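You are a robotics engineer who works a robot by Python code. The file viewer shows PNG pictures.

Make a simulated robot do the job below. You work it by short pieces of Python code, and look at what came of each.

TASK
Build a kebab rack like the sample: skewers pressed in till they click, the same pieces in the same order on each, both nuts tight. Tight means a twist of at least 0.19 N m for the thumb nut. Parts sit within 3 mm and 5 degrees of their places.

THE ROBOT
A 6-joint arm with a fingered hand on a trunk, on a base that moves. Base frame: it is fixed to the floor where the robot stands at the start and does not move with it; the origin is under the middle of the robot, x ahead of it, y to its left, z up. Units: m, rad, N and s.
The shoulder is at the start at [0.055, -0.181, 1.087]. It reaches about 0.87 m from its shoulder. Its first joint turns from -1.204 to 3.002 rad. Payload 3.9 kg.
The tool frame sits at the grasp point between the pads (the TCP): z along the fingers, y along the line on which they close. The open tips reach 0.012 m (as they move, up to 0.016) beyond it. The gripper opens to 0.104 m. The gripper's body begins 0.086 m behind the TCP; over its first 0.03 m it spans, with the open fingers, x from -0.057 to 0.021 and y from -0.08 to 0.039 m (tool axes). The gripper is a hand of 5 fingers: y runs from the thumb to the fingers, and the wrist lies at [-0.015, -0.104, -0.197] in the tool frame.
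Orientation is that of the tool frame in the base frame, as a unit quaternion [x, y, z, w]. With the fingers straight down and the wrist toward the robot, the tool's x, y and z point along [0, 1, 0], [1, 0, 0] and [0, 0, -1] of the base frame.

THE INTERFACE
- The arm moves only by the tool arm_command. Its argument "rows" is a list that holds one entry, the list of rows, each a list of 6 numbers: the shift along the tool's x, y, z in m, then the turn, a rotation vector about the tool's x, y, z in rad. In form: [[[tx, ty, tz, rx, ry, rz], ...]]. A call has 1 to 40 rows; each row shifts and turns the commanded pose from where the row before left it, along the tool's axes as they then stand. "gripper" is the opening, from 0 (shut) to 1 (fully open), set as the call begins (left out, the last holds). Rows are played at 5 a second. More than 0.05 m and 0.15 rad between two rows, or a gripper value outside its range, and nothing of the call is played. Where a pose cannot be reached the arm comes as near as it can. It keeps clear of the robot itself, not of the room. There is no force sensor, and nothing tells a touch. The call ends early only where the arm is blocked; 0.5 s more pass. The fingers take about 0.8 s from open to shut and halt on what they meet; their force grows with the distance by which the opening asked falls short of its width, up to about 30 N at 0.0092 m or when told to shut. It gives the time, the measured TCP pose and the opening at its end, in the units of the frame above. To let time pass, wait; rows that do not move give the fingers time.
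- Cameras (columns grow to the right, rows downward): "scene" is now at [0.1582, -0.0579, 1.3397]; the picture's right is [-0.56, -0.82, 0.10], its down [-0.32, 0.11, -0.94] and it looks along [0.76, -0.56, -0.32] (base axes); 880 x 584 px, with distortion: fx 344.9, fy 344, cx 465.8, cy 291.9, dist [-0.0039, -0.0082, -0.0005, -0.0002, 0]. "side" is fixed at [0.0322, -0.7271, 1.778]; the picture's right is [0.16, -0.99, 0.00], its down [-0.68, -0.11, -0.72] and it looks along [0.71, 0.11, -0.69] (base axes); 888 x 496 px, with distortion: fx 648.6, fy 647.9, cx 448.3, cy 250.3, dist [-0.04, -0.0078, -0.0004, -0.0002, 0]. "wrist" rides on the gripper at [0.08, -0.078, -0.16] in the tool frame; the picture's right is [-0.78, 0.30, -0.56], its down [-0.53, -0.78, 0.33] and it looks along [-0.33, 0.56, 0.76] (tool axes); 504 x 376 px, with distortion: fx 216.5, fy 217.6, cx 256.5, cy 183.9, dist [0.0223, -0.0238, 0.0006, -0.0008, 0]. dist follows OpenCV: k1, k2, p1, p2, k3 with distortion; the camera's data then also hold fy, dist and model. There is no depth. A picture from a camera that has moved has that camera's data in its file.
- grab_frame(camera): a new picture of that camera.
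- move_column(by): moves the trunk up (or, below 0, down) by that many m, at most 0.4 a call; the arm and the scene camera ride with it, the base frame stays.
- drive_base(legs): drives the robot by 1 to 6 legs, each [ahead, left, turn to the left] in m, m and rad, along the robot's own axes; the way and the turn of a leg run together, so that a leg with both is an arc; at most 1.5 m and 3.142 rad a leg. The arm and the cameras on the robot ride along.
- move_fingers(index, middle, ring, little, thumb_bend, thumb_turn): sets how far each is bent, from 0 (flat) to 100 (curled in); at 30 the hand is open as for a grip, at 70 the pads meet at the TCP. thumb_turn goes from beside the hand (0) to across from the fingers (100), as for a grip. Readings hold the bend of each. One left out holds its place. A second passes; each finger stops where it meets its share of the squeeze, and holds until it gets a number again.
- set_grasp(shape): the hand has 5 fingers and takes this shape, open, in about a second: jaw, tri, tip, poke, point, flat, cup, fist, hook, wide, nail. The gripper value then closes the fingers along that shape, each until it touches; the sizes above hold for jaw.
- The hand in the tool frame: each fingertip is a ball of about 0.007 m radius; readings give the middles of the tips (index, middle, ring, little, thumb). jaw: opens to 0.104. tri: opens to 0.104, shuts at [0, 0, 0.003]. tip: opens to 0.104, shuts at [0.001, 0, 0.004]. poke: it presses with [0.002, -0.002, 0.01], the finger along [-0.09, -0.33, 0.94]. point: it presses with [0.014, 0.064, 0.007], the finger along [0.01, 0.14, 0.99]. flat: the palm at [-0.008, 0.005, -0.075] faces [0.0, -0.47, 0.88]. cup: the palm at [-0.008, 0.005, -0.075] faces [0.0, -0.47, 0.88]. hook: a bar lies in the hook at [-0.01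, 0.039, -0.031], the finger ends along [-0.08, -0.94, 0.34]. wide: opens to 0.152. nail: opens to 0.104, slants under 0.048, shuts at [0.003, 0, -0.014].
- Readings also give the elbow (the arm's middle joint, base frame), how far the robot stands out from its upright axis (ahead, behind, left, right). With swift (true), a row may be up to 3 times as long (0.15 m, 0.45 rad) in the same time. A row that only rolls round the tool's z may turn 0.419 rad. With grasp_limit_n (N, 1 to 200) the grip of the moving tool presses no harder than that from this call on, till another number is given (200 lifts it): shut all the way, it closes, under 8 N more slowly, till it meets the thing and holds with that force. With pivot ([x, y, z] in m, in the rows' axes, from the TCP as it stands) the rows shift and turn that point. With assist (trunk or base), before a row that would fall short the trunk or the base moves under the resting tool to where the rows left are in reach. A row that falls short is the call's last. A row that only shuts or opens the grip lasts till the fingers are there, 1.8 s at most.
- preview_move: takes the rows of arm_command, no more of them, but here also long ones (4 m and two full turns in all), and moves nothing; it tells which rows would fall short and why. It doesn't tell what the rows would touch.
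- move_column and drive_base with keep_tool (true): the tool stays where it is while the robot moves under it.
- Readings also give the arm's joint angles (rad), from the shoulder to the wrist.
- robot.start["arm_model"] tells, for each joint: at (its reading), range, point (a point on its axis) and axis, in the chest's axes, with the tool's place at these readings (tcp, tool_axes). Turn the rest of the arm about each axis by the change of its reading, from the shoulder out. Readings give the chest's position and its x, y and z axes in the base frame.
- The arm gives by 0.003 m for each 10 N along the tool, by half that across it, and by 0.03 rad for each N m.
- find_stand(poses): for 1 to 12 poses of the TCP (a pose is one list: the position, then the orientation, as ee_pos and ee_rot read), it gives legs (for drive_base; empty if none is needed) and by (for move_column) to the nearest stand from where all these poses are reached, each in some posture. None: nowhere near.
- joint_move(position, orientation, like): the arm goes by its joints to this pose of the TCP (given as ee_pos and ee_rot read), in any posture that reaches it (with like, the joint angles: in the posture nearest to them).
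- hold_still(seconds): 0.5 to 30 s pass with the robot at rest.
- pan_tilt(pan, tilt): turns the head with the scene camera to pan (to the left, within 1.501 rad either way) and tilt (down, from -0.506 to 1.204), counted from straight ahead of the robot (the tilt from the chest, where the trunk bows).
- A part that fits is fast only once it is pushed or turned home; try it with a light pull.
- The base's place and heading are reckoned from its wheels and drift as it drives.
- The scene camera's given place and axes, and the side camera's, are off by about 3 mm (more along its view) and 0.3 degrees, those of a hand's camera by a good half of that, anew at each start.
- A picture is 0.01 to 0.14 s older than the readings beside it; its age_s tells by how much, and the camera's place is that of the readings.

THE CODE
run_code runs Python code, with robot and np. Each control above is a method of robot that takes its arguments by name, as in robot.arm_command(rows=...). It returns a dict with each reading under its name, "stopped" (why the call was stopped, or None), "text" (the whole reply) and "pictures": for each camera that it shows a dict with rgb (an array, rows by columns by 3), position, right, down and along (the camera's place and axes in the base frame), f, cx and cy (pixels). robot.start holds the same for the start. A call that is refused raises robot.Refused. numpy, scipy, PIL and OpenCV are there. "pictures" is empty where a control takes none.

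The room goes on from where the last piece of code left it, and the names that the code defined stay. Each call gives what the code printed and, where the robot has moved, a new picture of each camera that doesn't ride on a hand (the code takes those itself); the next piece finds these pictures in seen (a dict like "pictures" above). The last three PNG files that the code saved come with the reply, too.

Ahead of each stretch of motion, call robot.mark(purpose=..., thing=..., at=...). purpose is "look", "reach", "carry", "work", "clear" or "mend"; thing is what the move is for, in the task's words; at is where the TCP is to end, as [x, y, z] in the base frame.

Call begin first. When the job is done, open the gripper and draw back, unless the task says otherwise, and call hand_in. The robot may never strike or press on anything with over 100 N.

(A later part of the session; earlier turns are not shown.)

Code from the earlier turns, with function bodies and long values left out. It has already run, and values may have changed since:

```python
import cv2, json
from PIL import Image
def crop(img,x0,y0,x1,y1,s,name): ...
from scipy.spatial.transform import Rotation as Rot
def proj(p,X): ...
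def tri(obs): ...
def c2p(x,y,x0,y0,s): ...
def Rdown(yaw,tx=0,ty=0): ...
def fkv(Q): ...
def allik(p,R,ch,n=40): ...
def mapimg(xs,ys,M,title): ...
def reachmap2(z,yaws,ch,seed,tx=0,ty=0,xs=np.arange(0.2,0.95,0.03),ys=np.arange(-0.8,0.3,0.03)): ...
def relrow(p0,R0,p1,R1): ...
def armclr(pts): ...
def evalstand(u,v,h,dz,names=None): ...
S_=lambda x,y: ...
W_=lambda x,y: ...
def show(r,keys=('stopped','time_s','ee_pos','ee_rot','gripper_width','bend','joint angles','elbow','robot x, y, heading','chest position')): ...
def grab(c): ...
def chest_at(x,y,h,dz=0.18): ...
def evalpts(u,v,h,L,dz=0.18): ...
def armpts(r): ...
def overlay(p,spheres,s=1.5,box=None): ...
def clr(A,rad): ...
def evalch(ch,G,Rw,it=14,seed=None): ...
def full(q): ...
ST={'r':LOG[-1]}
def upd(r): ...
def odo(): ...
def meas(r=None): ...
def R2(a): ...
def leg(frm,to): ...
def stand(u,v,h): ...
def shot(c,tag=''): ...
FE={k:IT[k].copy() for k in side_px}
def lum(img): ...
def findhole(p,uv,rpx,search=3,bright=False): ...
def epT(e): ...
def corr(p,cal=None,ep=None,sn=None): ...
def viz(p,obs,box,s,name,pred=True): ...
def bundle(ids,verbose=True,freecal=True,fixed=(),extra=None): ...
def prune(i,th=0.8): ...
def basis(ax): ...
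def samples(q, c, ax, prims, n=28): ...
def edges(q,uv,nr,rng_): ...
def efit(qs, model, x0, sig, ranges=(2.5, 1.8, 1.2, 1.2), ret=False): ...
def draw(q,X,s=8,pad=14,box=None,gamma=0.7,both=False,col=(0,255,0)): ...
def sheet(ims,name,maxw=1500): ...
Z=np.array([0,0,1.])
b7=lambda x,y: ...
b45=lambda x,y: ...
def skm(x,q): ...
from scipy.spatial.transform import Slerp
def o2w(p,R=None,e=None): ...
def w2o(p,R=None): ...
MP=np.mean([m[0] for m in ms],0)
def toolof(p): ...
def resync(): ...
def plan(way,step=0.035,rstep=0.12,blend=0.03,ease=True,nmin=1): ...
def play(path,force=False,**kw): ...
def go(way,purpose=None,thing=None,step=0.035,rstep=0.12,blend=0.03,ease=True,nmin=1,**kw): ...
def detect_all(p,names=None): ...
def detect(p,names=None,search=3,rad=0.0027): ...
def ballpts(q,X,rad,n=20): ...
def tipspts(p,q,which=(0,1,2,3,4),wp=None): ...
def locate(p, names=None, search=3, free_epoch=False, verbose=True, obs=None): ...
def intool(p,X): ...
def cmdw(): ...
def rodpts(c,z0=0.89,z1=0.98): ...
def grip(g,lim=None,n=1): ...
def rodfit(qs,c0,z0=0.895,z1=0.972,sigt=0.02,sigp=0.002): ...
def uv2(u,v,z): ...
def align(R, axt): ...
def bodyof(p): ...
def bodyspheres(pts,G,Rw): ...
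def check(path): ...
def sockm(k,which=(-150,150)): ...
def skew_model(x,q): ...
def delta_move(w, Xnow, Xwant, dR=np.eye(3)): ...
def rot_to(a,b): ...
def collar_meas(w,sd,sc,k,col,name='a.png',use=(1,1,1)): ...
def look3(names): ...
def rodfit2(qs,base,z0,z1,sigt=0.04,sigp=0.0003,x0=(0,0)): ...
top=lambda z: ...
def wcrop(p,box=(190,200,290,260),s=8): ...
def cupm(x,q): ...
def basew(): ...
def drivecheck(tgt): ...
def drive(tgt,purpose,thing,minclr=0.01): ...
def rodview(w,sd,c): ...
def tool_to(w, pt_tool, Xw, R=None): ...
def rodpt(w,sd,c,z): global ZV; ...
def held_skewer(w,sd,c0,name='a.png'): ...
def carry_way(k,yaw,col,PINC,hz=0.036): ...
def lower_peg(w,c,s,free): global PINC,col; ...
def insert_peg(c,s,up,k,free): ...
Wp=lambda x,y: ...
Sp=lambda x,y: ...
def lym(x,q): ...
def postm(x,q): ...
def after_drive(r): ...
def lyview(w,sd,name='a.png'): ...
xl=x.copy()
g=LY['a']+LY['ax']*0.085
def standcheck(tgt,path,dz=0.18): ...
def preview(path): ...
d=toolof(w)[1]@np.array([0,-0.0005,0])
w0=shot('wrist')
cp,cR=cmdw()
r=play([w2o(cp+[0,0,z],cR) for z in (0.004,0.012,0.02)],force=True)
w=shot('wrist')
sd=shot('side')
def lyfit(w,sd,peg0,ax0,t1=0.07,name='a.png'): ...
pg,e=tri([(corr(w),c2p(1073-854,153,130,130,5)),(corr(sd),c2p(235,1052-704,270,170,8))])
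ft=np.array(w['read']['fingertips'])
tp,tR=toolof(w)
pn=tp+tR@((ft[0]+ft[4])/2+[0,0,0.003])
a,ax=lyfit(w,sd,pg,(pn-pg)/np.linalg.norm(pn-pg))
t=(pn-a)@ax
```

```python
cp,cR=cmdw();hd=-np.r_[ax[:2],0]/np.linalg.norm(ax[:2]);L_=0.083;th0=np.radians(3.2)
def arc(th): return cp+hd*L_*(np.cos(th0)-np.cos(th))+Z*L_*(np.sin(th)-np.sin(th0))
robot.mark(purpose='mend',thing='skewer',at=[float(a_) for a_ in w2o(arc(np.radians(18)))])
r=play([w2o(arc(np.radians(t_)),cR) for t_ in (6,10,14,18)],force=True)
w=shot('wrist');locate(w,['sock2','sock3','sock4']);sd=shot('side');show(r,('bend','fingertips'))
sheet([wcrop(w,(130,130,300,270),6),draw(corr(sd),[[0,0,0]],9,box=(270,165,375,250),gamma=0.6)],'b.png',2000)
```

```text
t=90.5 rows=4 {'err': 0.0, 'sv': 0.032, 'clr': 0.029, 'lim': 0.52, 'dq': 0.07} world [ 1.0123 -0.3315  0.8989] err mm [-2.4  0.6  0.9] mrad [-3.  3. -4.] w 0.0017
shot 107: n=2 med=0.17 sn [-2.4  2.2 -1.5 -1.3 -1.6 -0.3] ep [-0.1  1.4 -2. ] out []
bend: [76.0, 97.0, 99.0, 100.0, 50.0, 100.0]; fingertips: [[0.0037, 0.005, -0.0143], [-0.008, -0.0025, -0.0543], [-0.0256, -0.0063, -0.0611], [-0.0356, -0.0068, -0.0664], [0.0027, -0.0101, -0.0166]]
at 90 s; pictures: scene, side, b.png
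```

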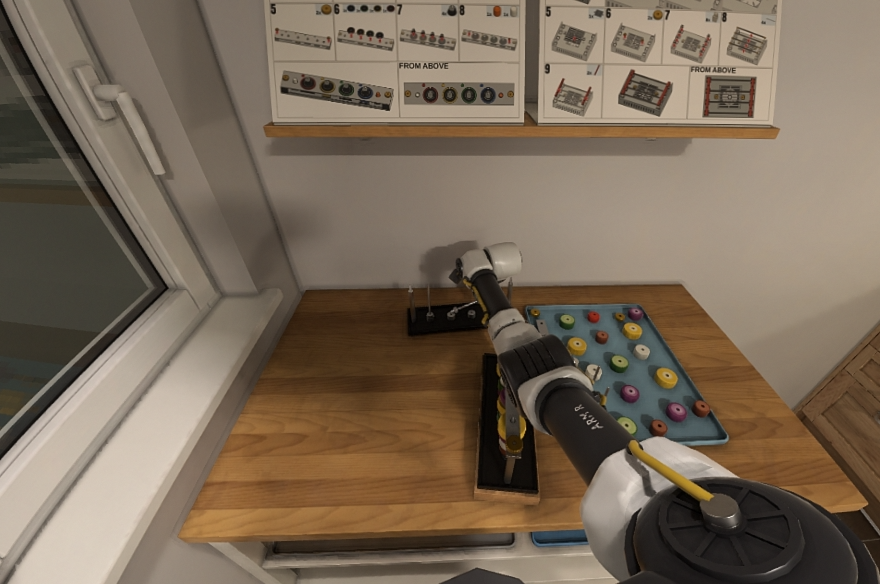

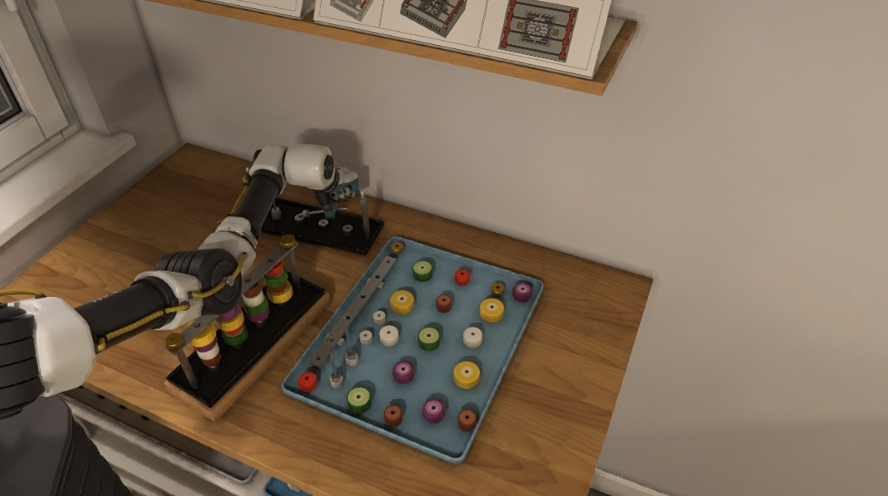

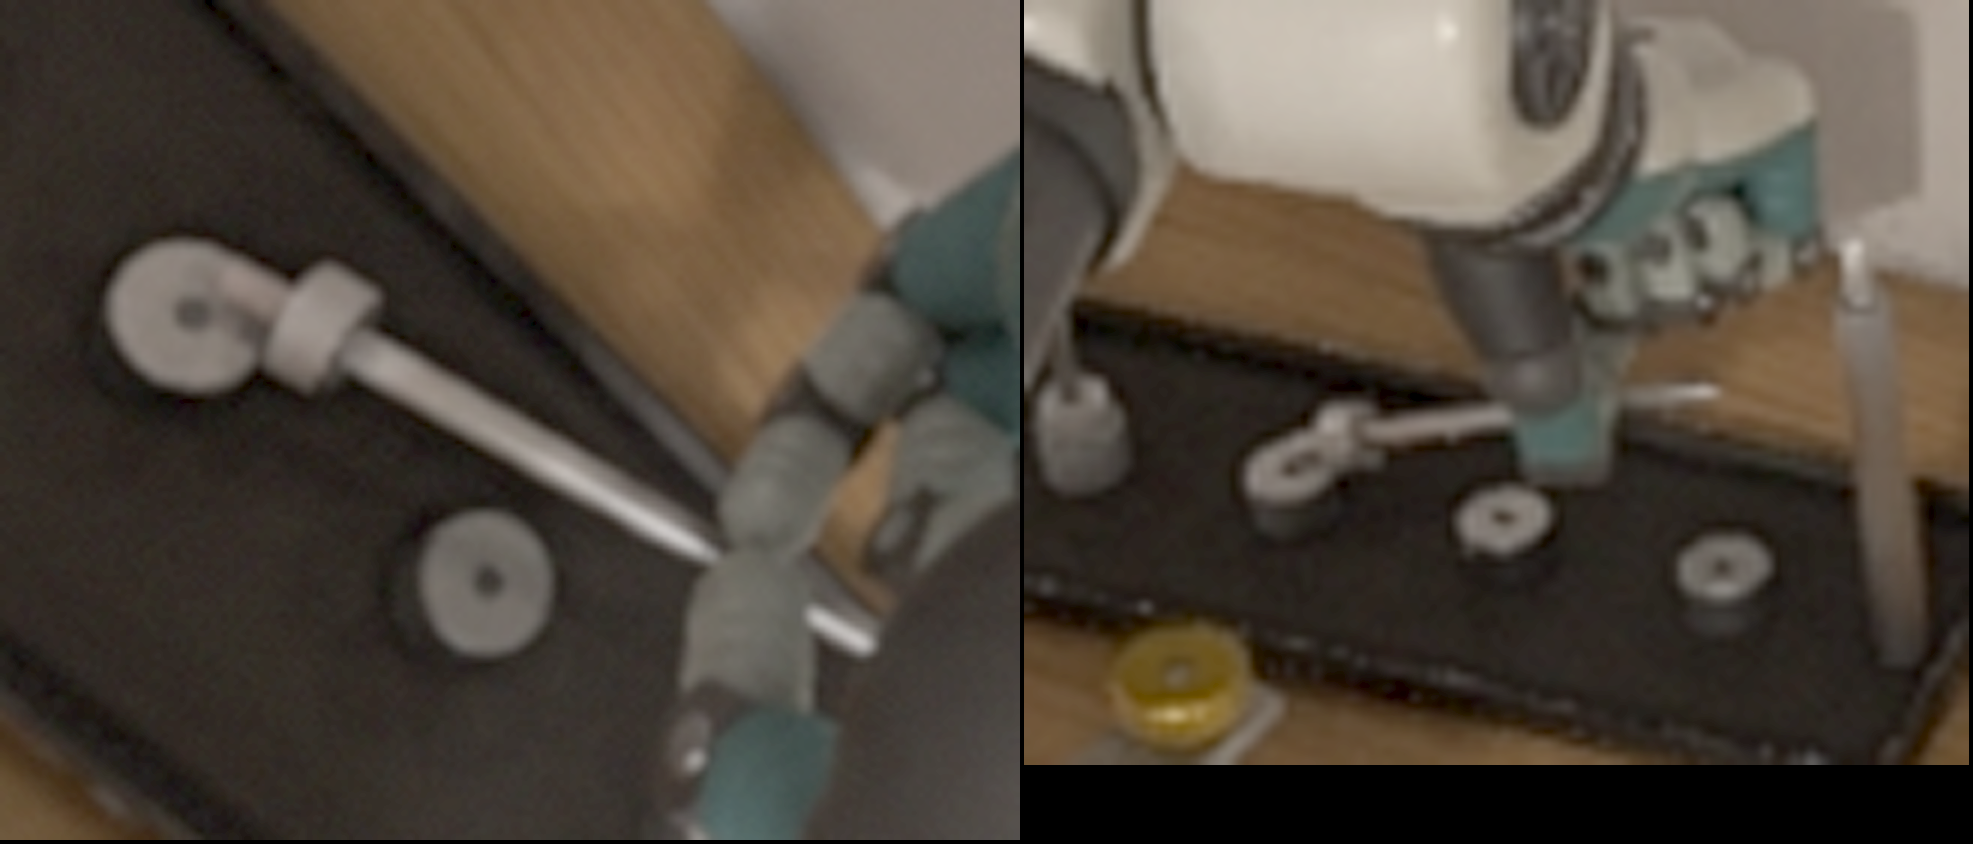

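```python
robot.mark(purpose='mend',thing='skewer',at=[float(a_) for a_ in w2o(arc(np.radians(55)))])
r=play([w2o(arc(np.radians(t_)),cR) for t_ in (21,26,32,38,44,50,55)],force=True)
w=shot('wrist');locate(w,['sock3','sock4']);sd=shot('side');show(r,('bend','fingertips'))
sheet([wcrop(w,(160,160,320,280),6),draw(corr(sd),[[0,0,0]],9,box=(265,150,365,235),gamma=0.6)],'b.png',2000)
```

```text
t=92.3 rows=7 {'err': 0.0, 'sv': 0.043, 'clr': 0.031, 'lim': 0.64, 'dq': 0.05} world [ 1.0165 -0.2984  0.941 ] err mm [-0.6  2.5  0.7] mrad [-3.  3. -2.] w 0.0007
shot 109: n=2 med=0.07 sn [-0.5  1.  -0.6 -0.5 -0.2  0. ] ep [-0.1  1.4 -2. ] out []
bend: [76.0, 97.0, 99.0, 100.0, 50.0, 100.0]; fingertips: [[0.0037, 0.005, -0.0143], [-0.008, -0.0025, -0.0543], [-0.0256, -0.0063, -0.0611], [-0.0356, -0.0068, -0.0664], [0.0034, -0.0102, -0.0147]]
at 92 s; pictures: scene, side, b.png
```

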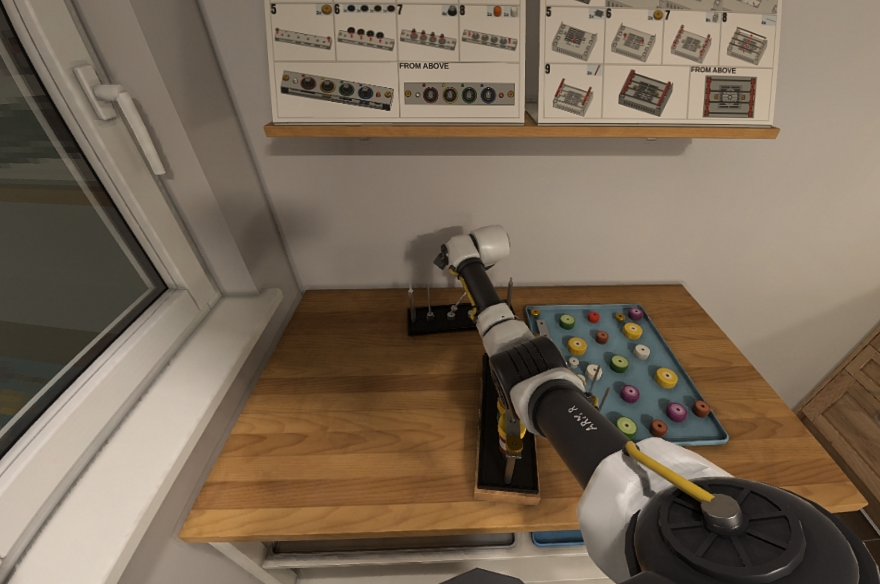

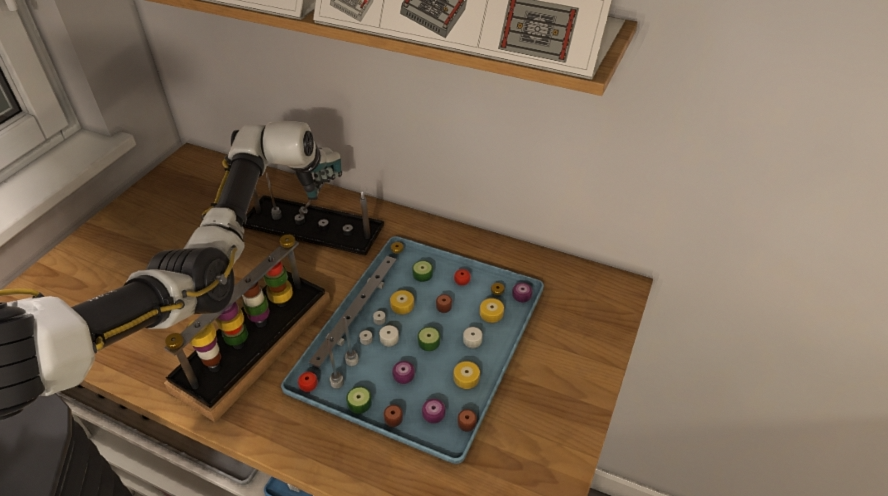

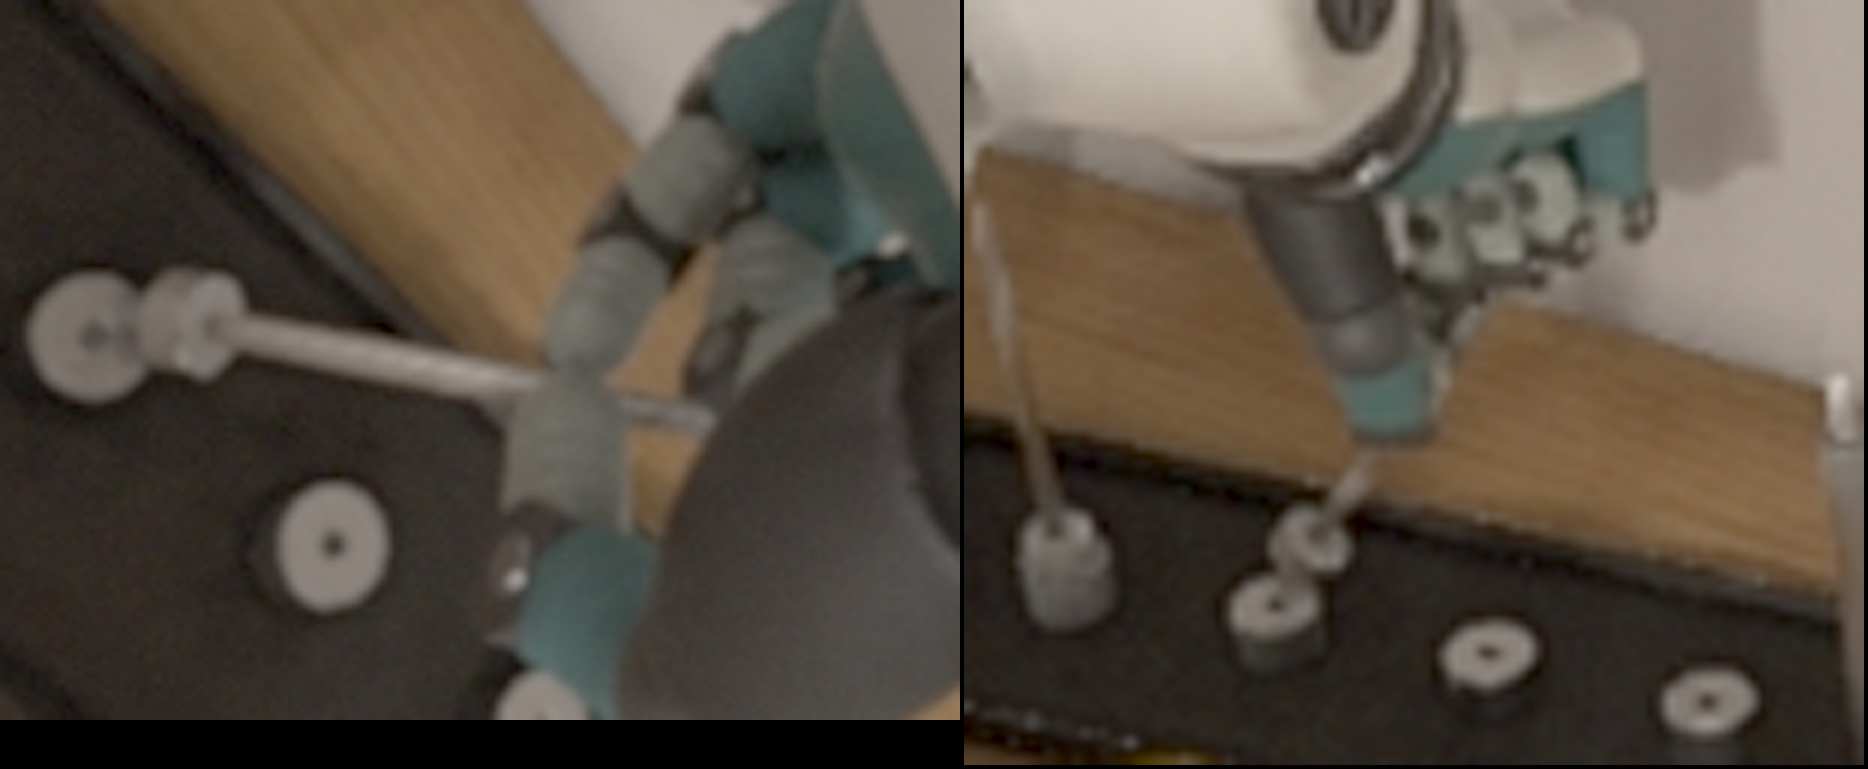

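```python
end=arc(np.radians(88))+[0,0,0.014]
robot.mark(purpose='mend',thing='skewer',at=[float(a_) for a_ in w2o(end)])
r=play([w2o(arc(np.radians(t_))+[0,0,dz_],cR) for t_,dz_ in ((58,0),(63,0),(69,0),(75,0),(81,0.001),(86,0.004),(88,0.009),(88,0.014))])
w=shot('wrist');locate(w,['sock3','sock4']);sd=shot('side');show(r,('bend','fingertips'))
sheet([wcrop(w,(170,170,330,280),6),draw(corr(sd),[[0,0,0]],9,box=(255,140,355,235),gamma=0.6)],'b.png',2000)
```

```text
t=94.4 rows=8 {'err': 0.0, 'sv': 0.058, 'clr': 0.031, 'lim': 0.7, 'dq': 0.04} world [ 1.0176 -0.2539  0.9697] err mm [-2.9  2.4  0.4] mrad [-3.  3. -2.] w 0.0
shot 111: n=2 med=0.09 sn [-1.2  1.2 -1.3 -0.6 -0.4  0.2] ep [-0.1  1.4 -2. ] out []
bend: [76.0, 99.0, 100.0, 100.0, 50.0, 100.0]; fingertips: [[0.0037, 0.005, -0.0143], [-0.0085, -0.0033, -0.0556], [-0.0261, -0.0053, -0.0636], [-0.0363, -0.0076, -0.0686], [0.0018, -0.01, -0.0154]]
at 94 s; pictures: scene, side, b.png
```

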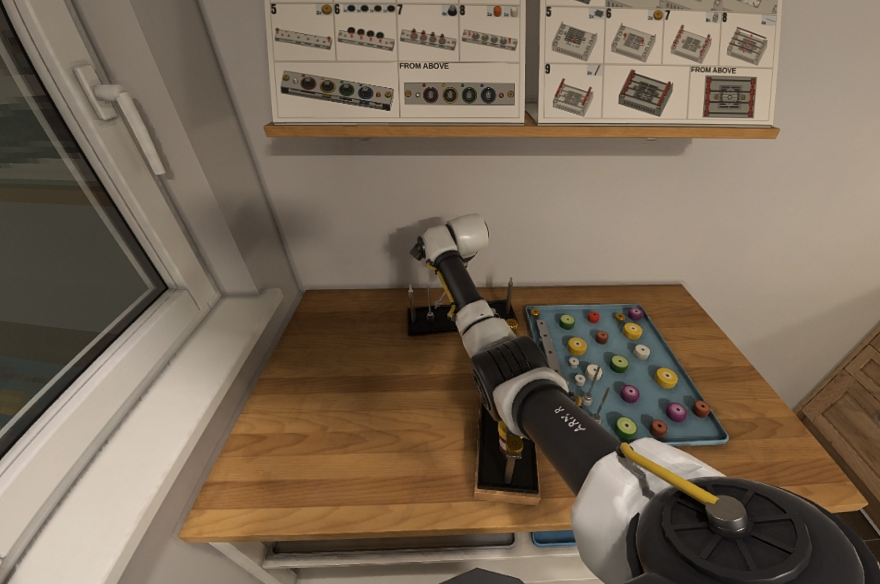

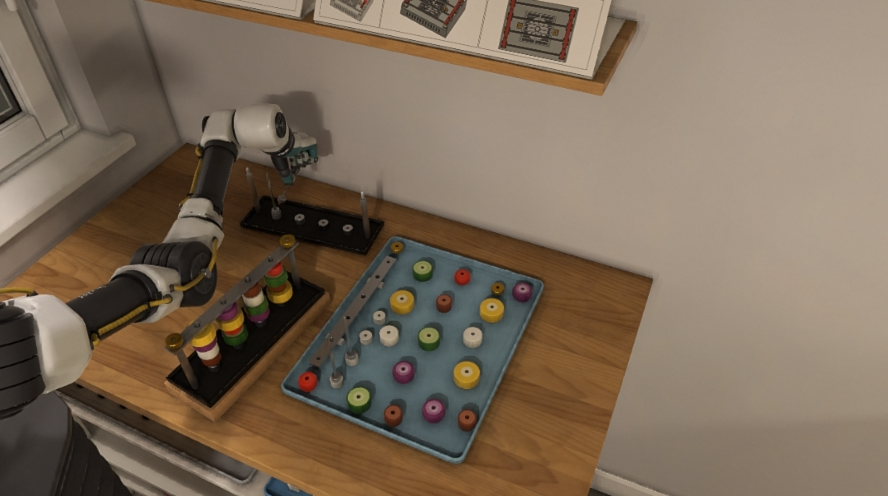

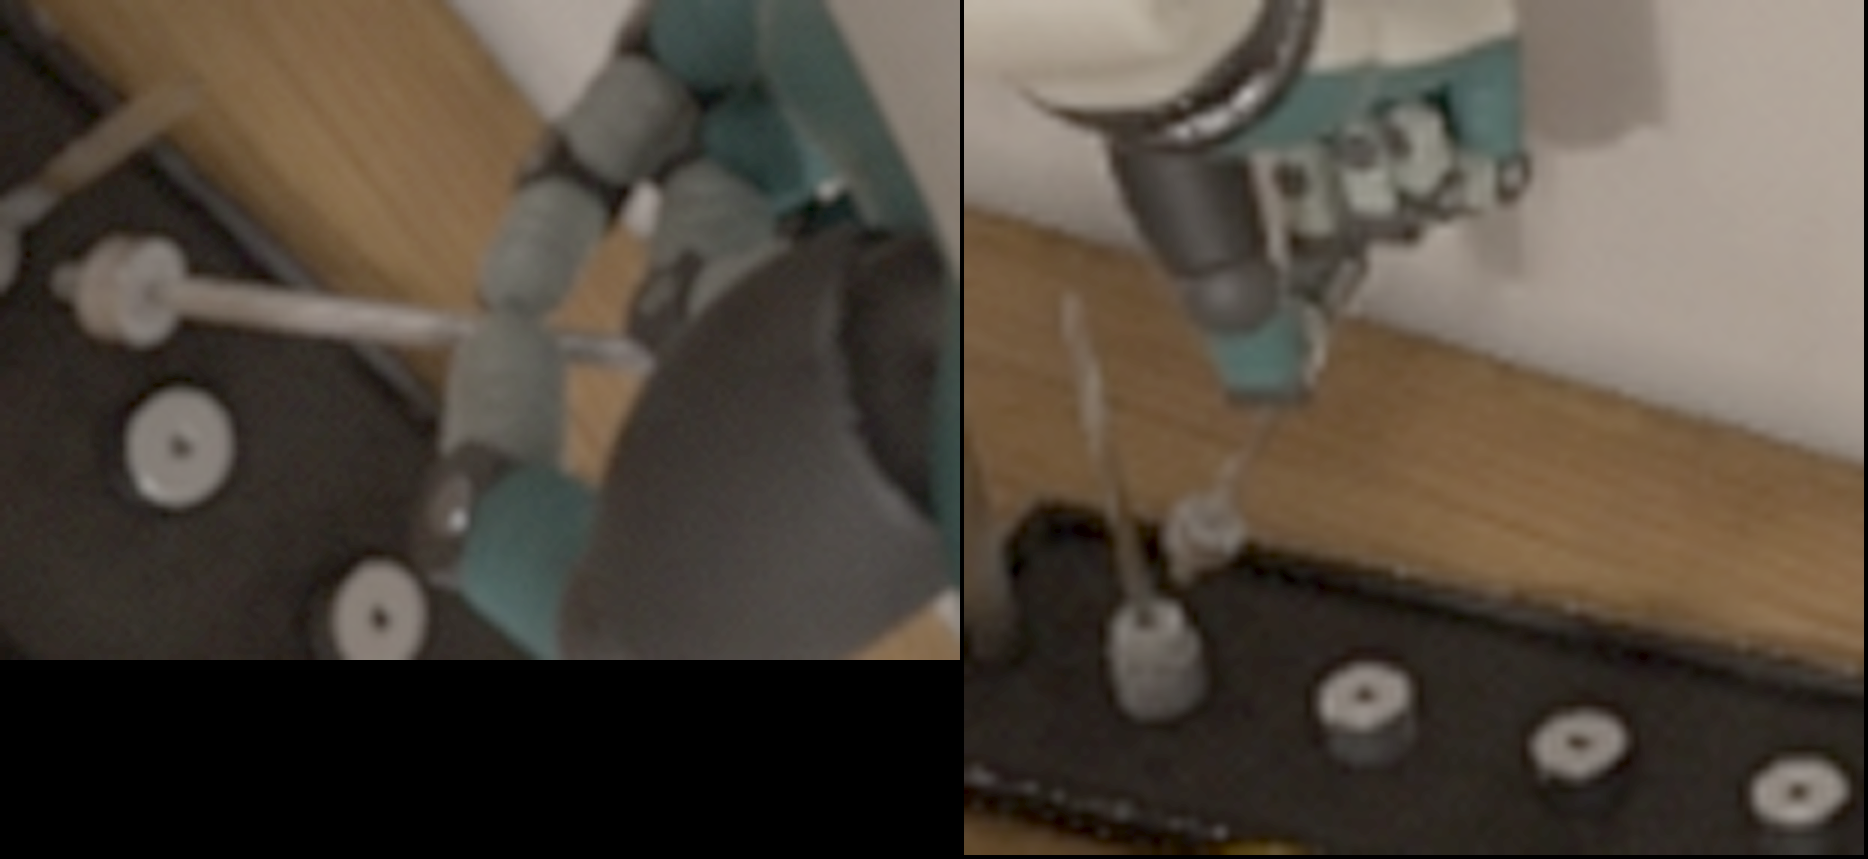

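```python
import inspect
w,sd,sc=look3(['sock2','sock3','sock4','nutA','bar1','bar3','bar4','bar5','bar6'])
tp,tR=toolof(w);print(tp,tR)
Image.fromarray(cv2.resize(w['rgb'],None,fx=2.5,fy=2.5,interpolation=cv2.INTER_CUBIC)).save('a.png')
uv=proj(corr(sd),np.array([tp]))[0];print(uv)
crop(sd['rgb'],int(uv[0]-80),int(uv[1]-60),int(uv[0]+120),int(uv[1]+90),7,'b.png')
uv=proj(corr(sc),np.array([tp]))[0];print(uv)
crop(sc['rgb'],int(uv[0]-60),int(uv[1]-40),int(uv[0]+60),int(uv[1]+60),10,'c.png')
show(ST['r'],('bend','fingertips'))
```

```text
shot 113: n=4 med=0.23 sn [-1.   1.2 -0.2 -0.6 -0.6 -0.1] ep [-0.1  1.4 -2. ] out []
[ 1.0184 -0.2551  0.97  ] [[-0.0464  0.9989  0.0031]
 [ 0.9973  0.0465 -0.0577]
 [-0.0578  0.0004 -0.9983]]
[295.9273 179.616 ]
[450.903  284.0386]
bend: [76.0, 99.0, 100.0, 100.0, 50.0, 100.0]; fingertips: [[0.0037, 0.005, -0.0143], [-0.0085, -0.0033, -0.0556], [-0.0261, -0.0053, -0.0636], [-0.0363, -0.0076, -0.0686], [0.0018, -0.01, -0.0154]]
at 94 s; pictures: a.png, b.png, c.png
```

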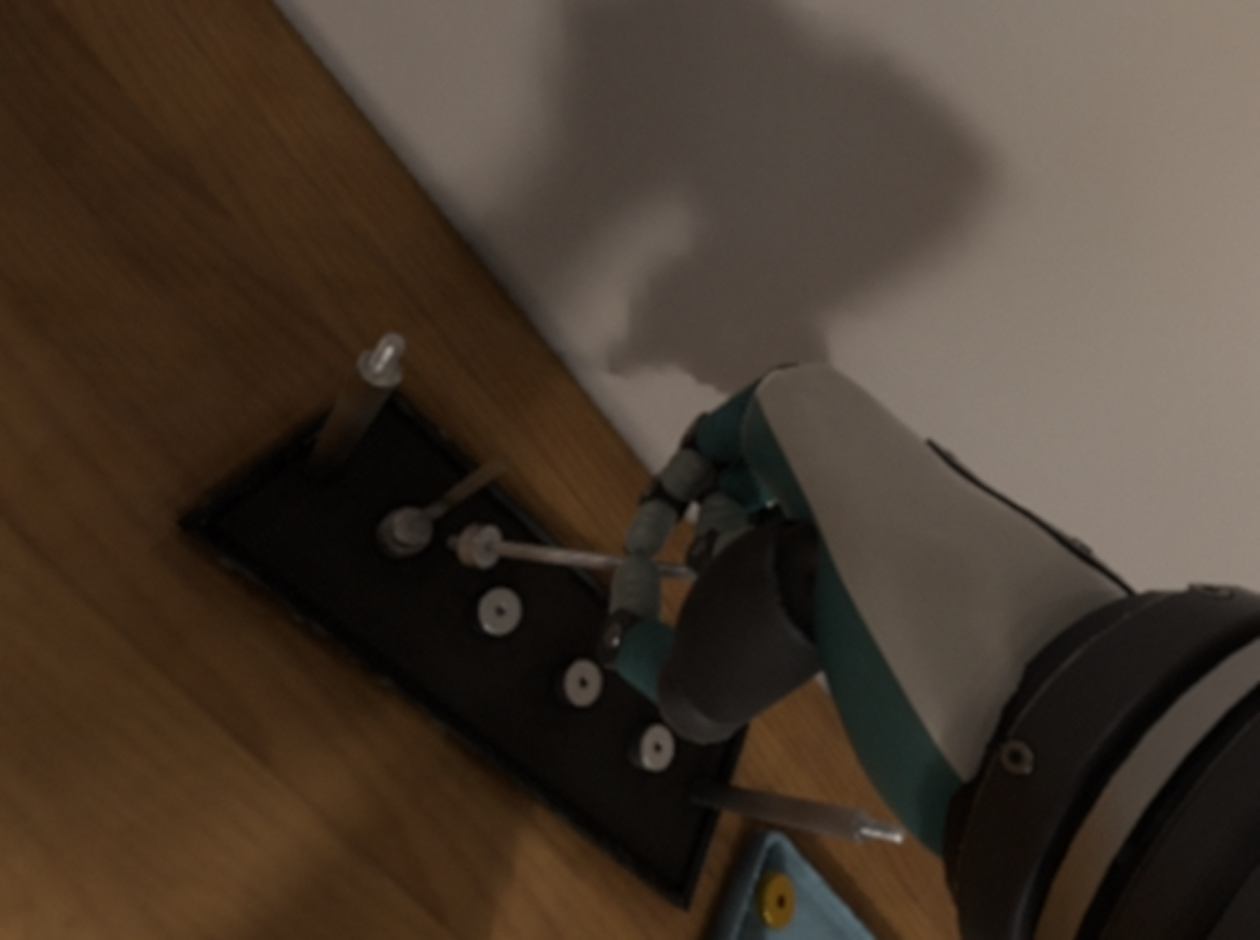

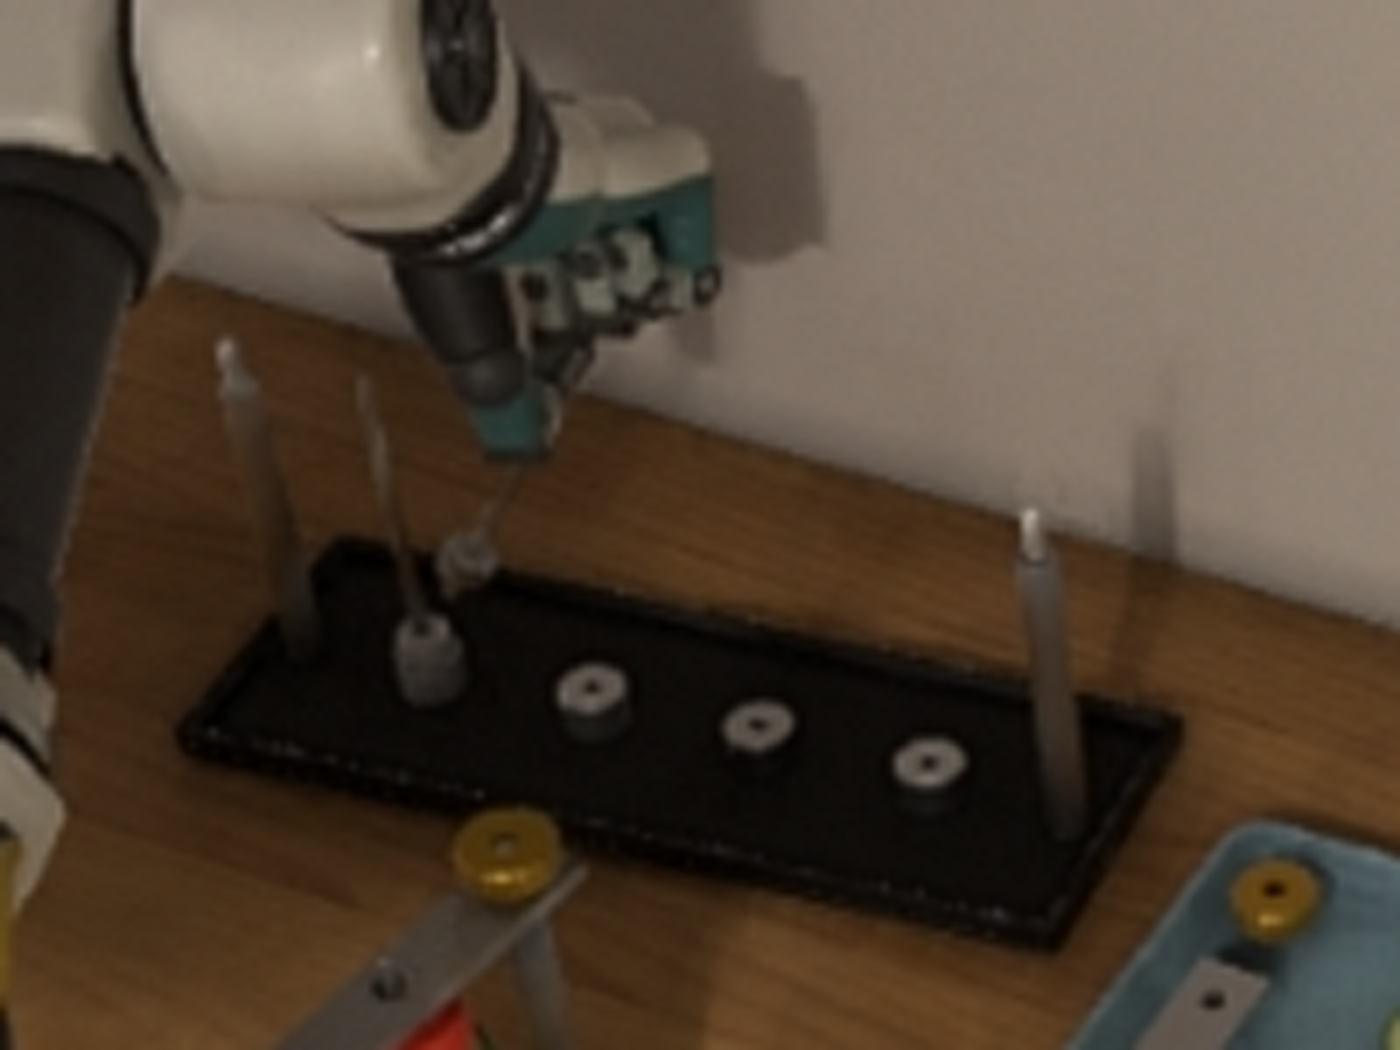

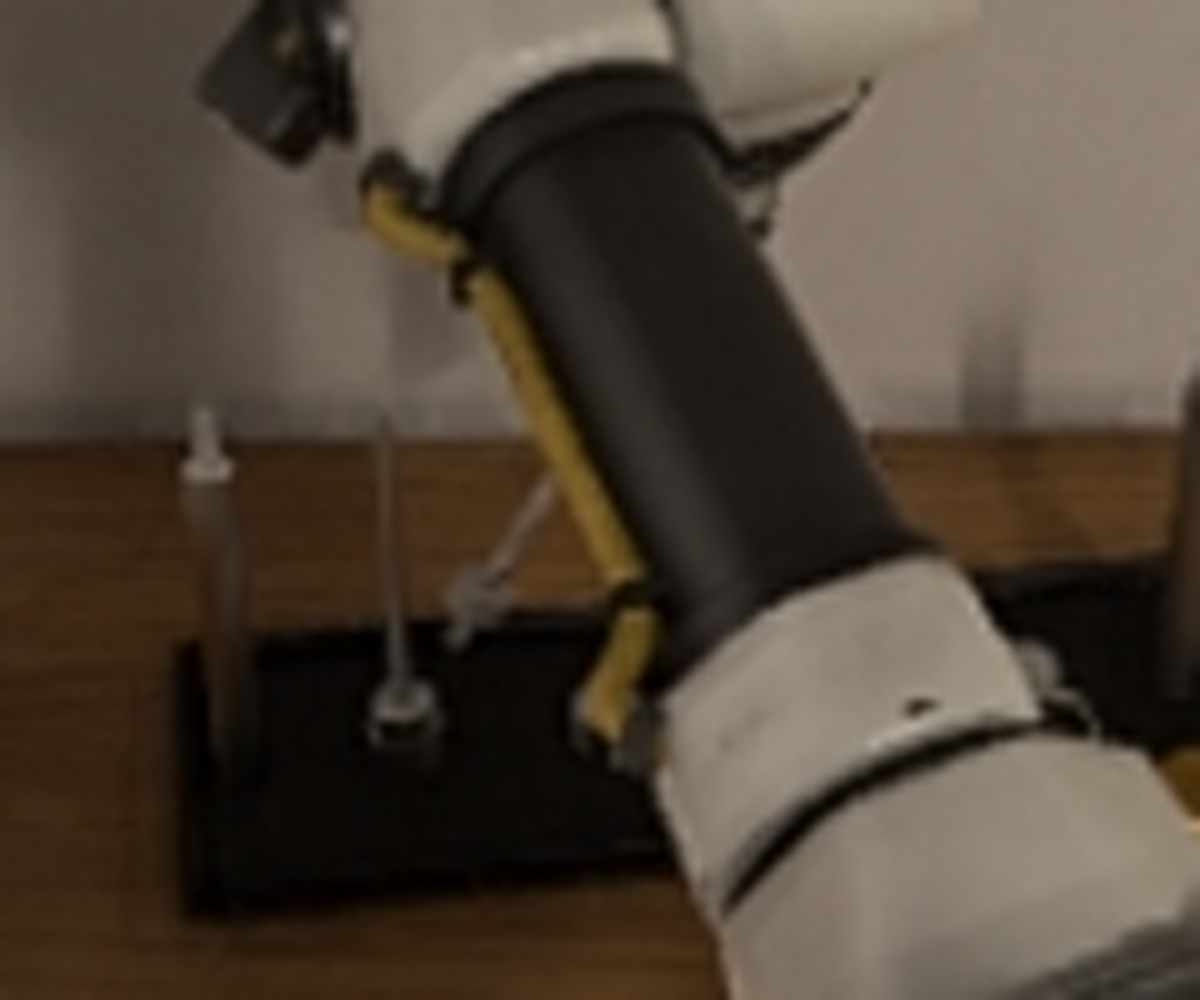

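```python
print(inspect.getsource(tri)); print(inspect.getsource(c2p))
qw,qs_=corr(w),corr(sd)
pg=tri([qw,qs_],[(450/2.5-.3,543/2.5-.3),(215+449/7-.4,119+597/7-.4)]) if True else None
print(pg)
```

```text
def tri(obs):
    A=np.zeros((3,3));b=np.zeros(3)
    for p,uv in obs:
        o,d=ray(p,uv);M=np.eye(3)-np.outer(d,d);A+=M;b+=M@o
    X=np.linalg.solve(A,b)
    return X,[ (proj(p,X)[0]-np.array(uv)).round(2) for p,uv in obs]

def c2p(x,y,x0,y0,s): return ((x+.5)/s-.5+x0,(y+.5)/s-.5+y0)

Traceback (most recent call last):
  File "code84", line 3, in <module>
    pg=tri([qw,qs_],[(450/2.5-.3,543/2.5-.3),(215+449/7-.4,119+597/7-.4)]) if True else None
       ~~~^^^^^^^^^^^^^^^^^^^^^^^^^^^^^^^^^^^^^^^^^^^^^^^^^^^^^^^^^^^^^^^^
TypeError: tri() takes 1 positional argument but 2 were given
at 94 s; pictures: none, as the robot has not moved
```

```python
pg,e=tri([(qw,c2p(450,543,0,0,2.5)),(qs_,c2p(449,597,215,119,7))]);print(pg,e)
pin=tp+tR@np.array([0.0035,-0.0038,-0.0105]);ax=(pin-pg);print(np.linalg.norm(ax));ax/=np.linalg.norm(ax)
a,ax=lyfit(w,sd,pg,ax)
# pinch along the rod
print('pinch from peg',(pin-a)@ax, 'off',np.linalg.norm(np.cross(pin-a,ax)))
print('tail in tool',intool(w,a+ax*0.115)*1e3)
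```

```text
[ 1.0116 -0.2088  0.906 ] [array([-0.35,  0.09]), array([ 0.13, -0.1 ])]
0.08556728557831868
peg [ 1.0122 -0.209   0.9075] axis [ 0.0043 -0.4962  0.8682] elev 60.2 | tool: peg [49.9 -4.1 59.8] axis [-0.5452 -0.0184 -0.8381]
pinch from peg 0.08420202670772886 off 0.0019237205110737086
tail in tool [-12.8064  -6.2076 -36.5868]
at 94 s; pictures: a.png
```

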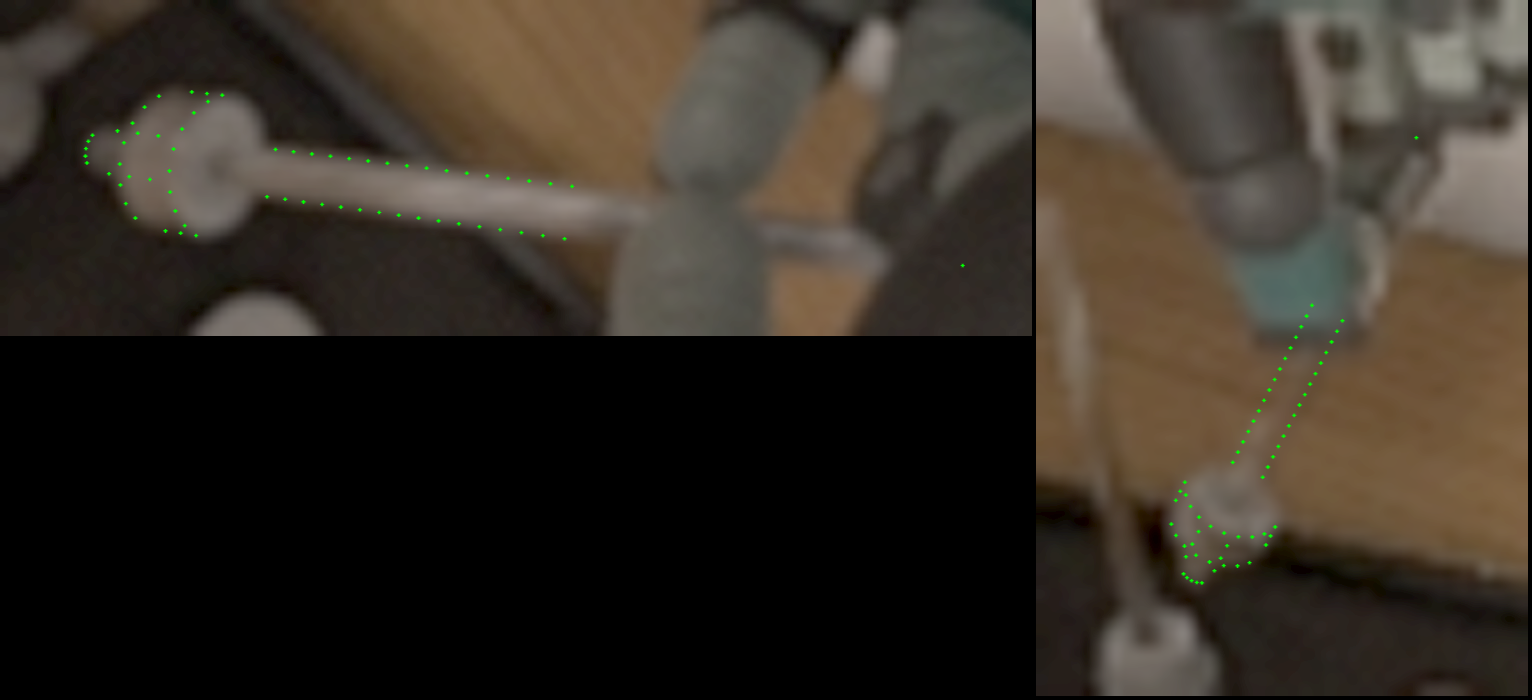

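```python
PEGT=intool(w,a);AXT=ax@tR   # peg end and up-axis in the tool frame
def lean_pose(yaw,k,hz):
    R=align(Rdown(yaw),-AXT);return FE[k]+[0,0,hz]-R@PEGT,R
for yaw in (-25,-15,-5,5,15,25):
    p,R=lean_pose(yaw,'sock4',0.006);p2,_=lean_pose(yaw,'sock4',-0.02)
    path=plan([w2o(p+[0,0.01,0.014],R),w2o(p,R),w2o(p2,R)])
    print(yaw,p,check(path),'cam',p+R@MP)
```

```text
-25 [ 0.9899 -0.3712  0.9628] {'err': 0.001, 'sv': 0.0, 'clr': 0.036, 'lim': 0.02, 'dq': 0.22} cam [ 0.9865 -0.1988  1.0546]
-15 [ 0.9917 -0.3708  0.9628] {'err': 0.0, 'sv': 0.042, 'clr': 0.033, 'lim': 0.51, 'dq': 0.13} cam [ 0.9584 -0.2016  1.0546]
-5 [ 0.9935 -0.3702  0.9628] {'err': 0.0, 'sv': 0.059, 'clr': 0.008, 'lim': 0.7, 'dq': 0.11} cam [ 0.9313 -0.2093  1.0546]
5 [ 0.9951 -0.3692  0.9628] {'err': 0.0, 'sv': 0.067, 'clr': -0.01, 'lim': 0.7, 'dq': 0.09} cam [ 0.906  -0.2216  1.0546]
15 [ 0.9965 -0.368   0.9628] {'err': 0.0, 'sv': 0.067, 'clr': -0.012, 'lim': 0.71, 'dq': 0.07} cam [ 0.8831 -0.2381  1.0546]
25 [ 0.9977 -0.3665  0.9628] {'err': 0.0, 'sv': 0.067, 'clr': -0.006, 'lim': 0.71, 'dq': 0.09} cam [ 0.8635 -0.2583  1.0546]
at 94 s; pictures: none, as the robot has not moved
```

```python
def rodsock(w,sd,k,pegt,axt,name='a.png',t1=0.068,peg=True,sig=(.0015,.02),verbose=True):
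    tp,tR=toolof(w);p0=tp+tR@pegt;a0=tR@axt;e1,e2,_=basis(a0)
    def unp(x):
        a=a0+x[3]*e1+x[4]*e2;return x[:3],a/np.linalg.norm(a),x[5:8]
    def m(x,q):
        a,ax,s=unp(x);el=np.degrees(np.arcsin((q['position']-a)@ax/np.linalg.norm(q['position']-a)))
        pr=[('s',0.034,t1,0.0027,14),('s',0.0135,0.0185,0.0085,3),('c',0.020,0.0085,(-150,150)),('c',0.012,0.0085,(-75,75))]
        if peg and el<52: pr+=[('c',0.0,0.0026,(-80,80))]
        A=samples(q,a,ax,pr,n=32);B=samples(q,s,Z,[('c',0,0.0108,(-110,110))],n=40)
        return np.vstack([A[0],B[0]]),np.vstack([A[1],B[1]])
    qs=[corr(w),corr(sd)];x,s_=efit(qs,m,np.r_[p0,0,0,FE[k]],[sig[0]]*3+[sig[1]]*2+[.0007,.0007,.0003],ranges=(2.0,1.5,1.2,1))
    a,ax,s=unp(x)
    sheet([draw(q,m(x,q)[0],sc_,9,gamma=0.6,both=True) for q,sc_ in zip(qs,(8,11))],name,2000)
    if verbose: print('peg-sock',((a-s)*1e3).round(2),'+-',(s_[:3]*1e3).round(2),'axis',ax.round(3),'sock shift',((s-FE[k])*1e3).round(2),'| tool peg',(intool(w,a)*1e3).round(1),'ax',(ax@tR).round(3))
    return a,ax,s
p,R=lean_pose(-12,'sock4',0.008);cp,cR=cmdw()
p1,R1=tool_to(w,PEGT,FE['sock4']+[0,0,0.008],R)
Rm=Slerp([0,1],Rot.from_matrix(np.array([cR,R1])))(0.75).as_matrix()
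pm=cp+(p1-cp)*0.8;pm[2]=0.978
r=go([(pm,Rm),(p1,R1)],'mend','skewer',step=0.02,rstep=0.08,blend=0.015)
w,sd,sc=look3(['sock2','sock3','nutA','bar1','bar3','bar4','bar5','bar6'])
a,ax,s=rodsock(w,sd,'sock4',PEGT,AXT)
Image.fromarray(cv2.resize(w['rgb'],None,fx=2.5,fy=2.5,interpolation=cv2.INTER_CUBIC)).save('b.png')
show(r,('bend','fingertips'))
```

```text
t=96.6 rows=9 {'err': 0.0, 'sv': 0.053, 'clr': 0.031, 'lim': 0.65, 'dq': 0.09} world [ 0.9917 -0.3707  0.9627] err mm [-2.7  1.2 -1.3] mrad [ 1. -1.  4.] w 0.0
shot 116: n=3 med=0.20 sn [-0.4  0.4 -0.5 -0.5 -0.5 -0.1] ep [-0.1  1.4 -2. ] out []
peg-sock [0.48 2.36 5.93] +- [0.12 0.19 0.14] axis [-0.015 -0.058  0.998] sock shift [ 0.47  0.22 -0.28] | tool peg [53.4 -3.3 58.5] ax [-0.591 -0.019 -0.807]
bend: [76.0, 99.0, 100.0, 100.0, 50.0, 100.0]; fingertips: [[0.0037, 0.005, -0.0143], [-0.0085, -0.0033, -0.0556], [-0.0261, -0.0053, -0.0636], [-0.0363, -0.0076, -0.0686], [0.0018, -0.01, -0.0154]]
at 97 s; pictures: scene, side, a.png, b.png
```

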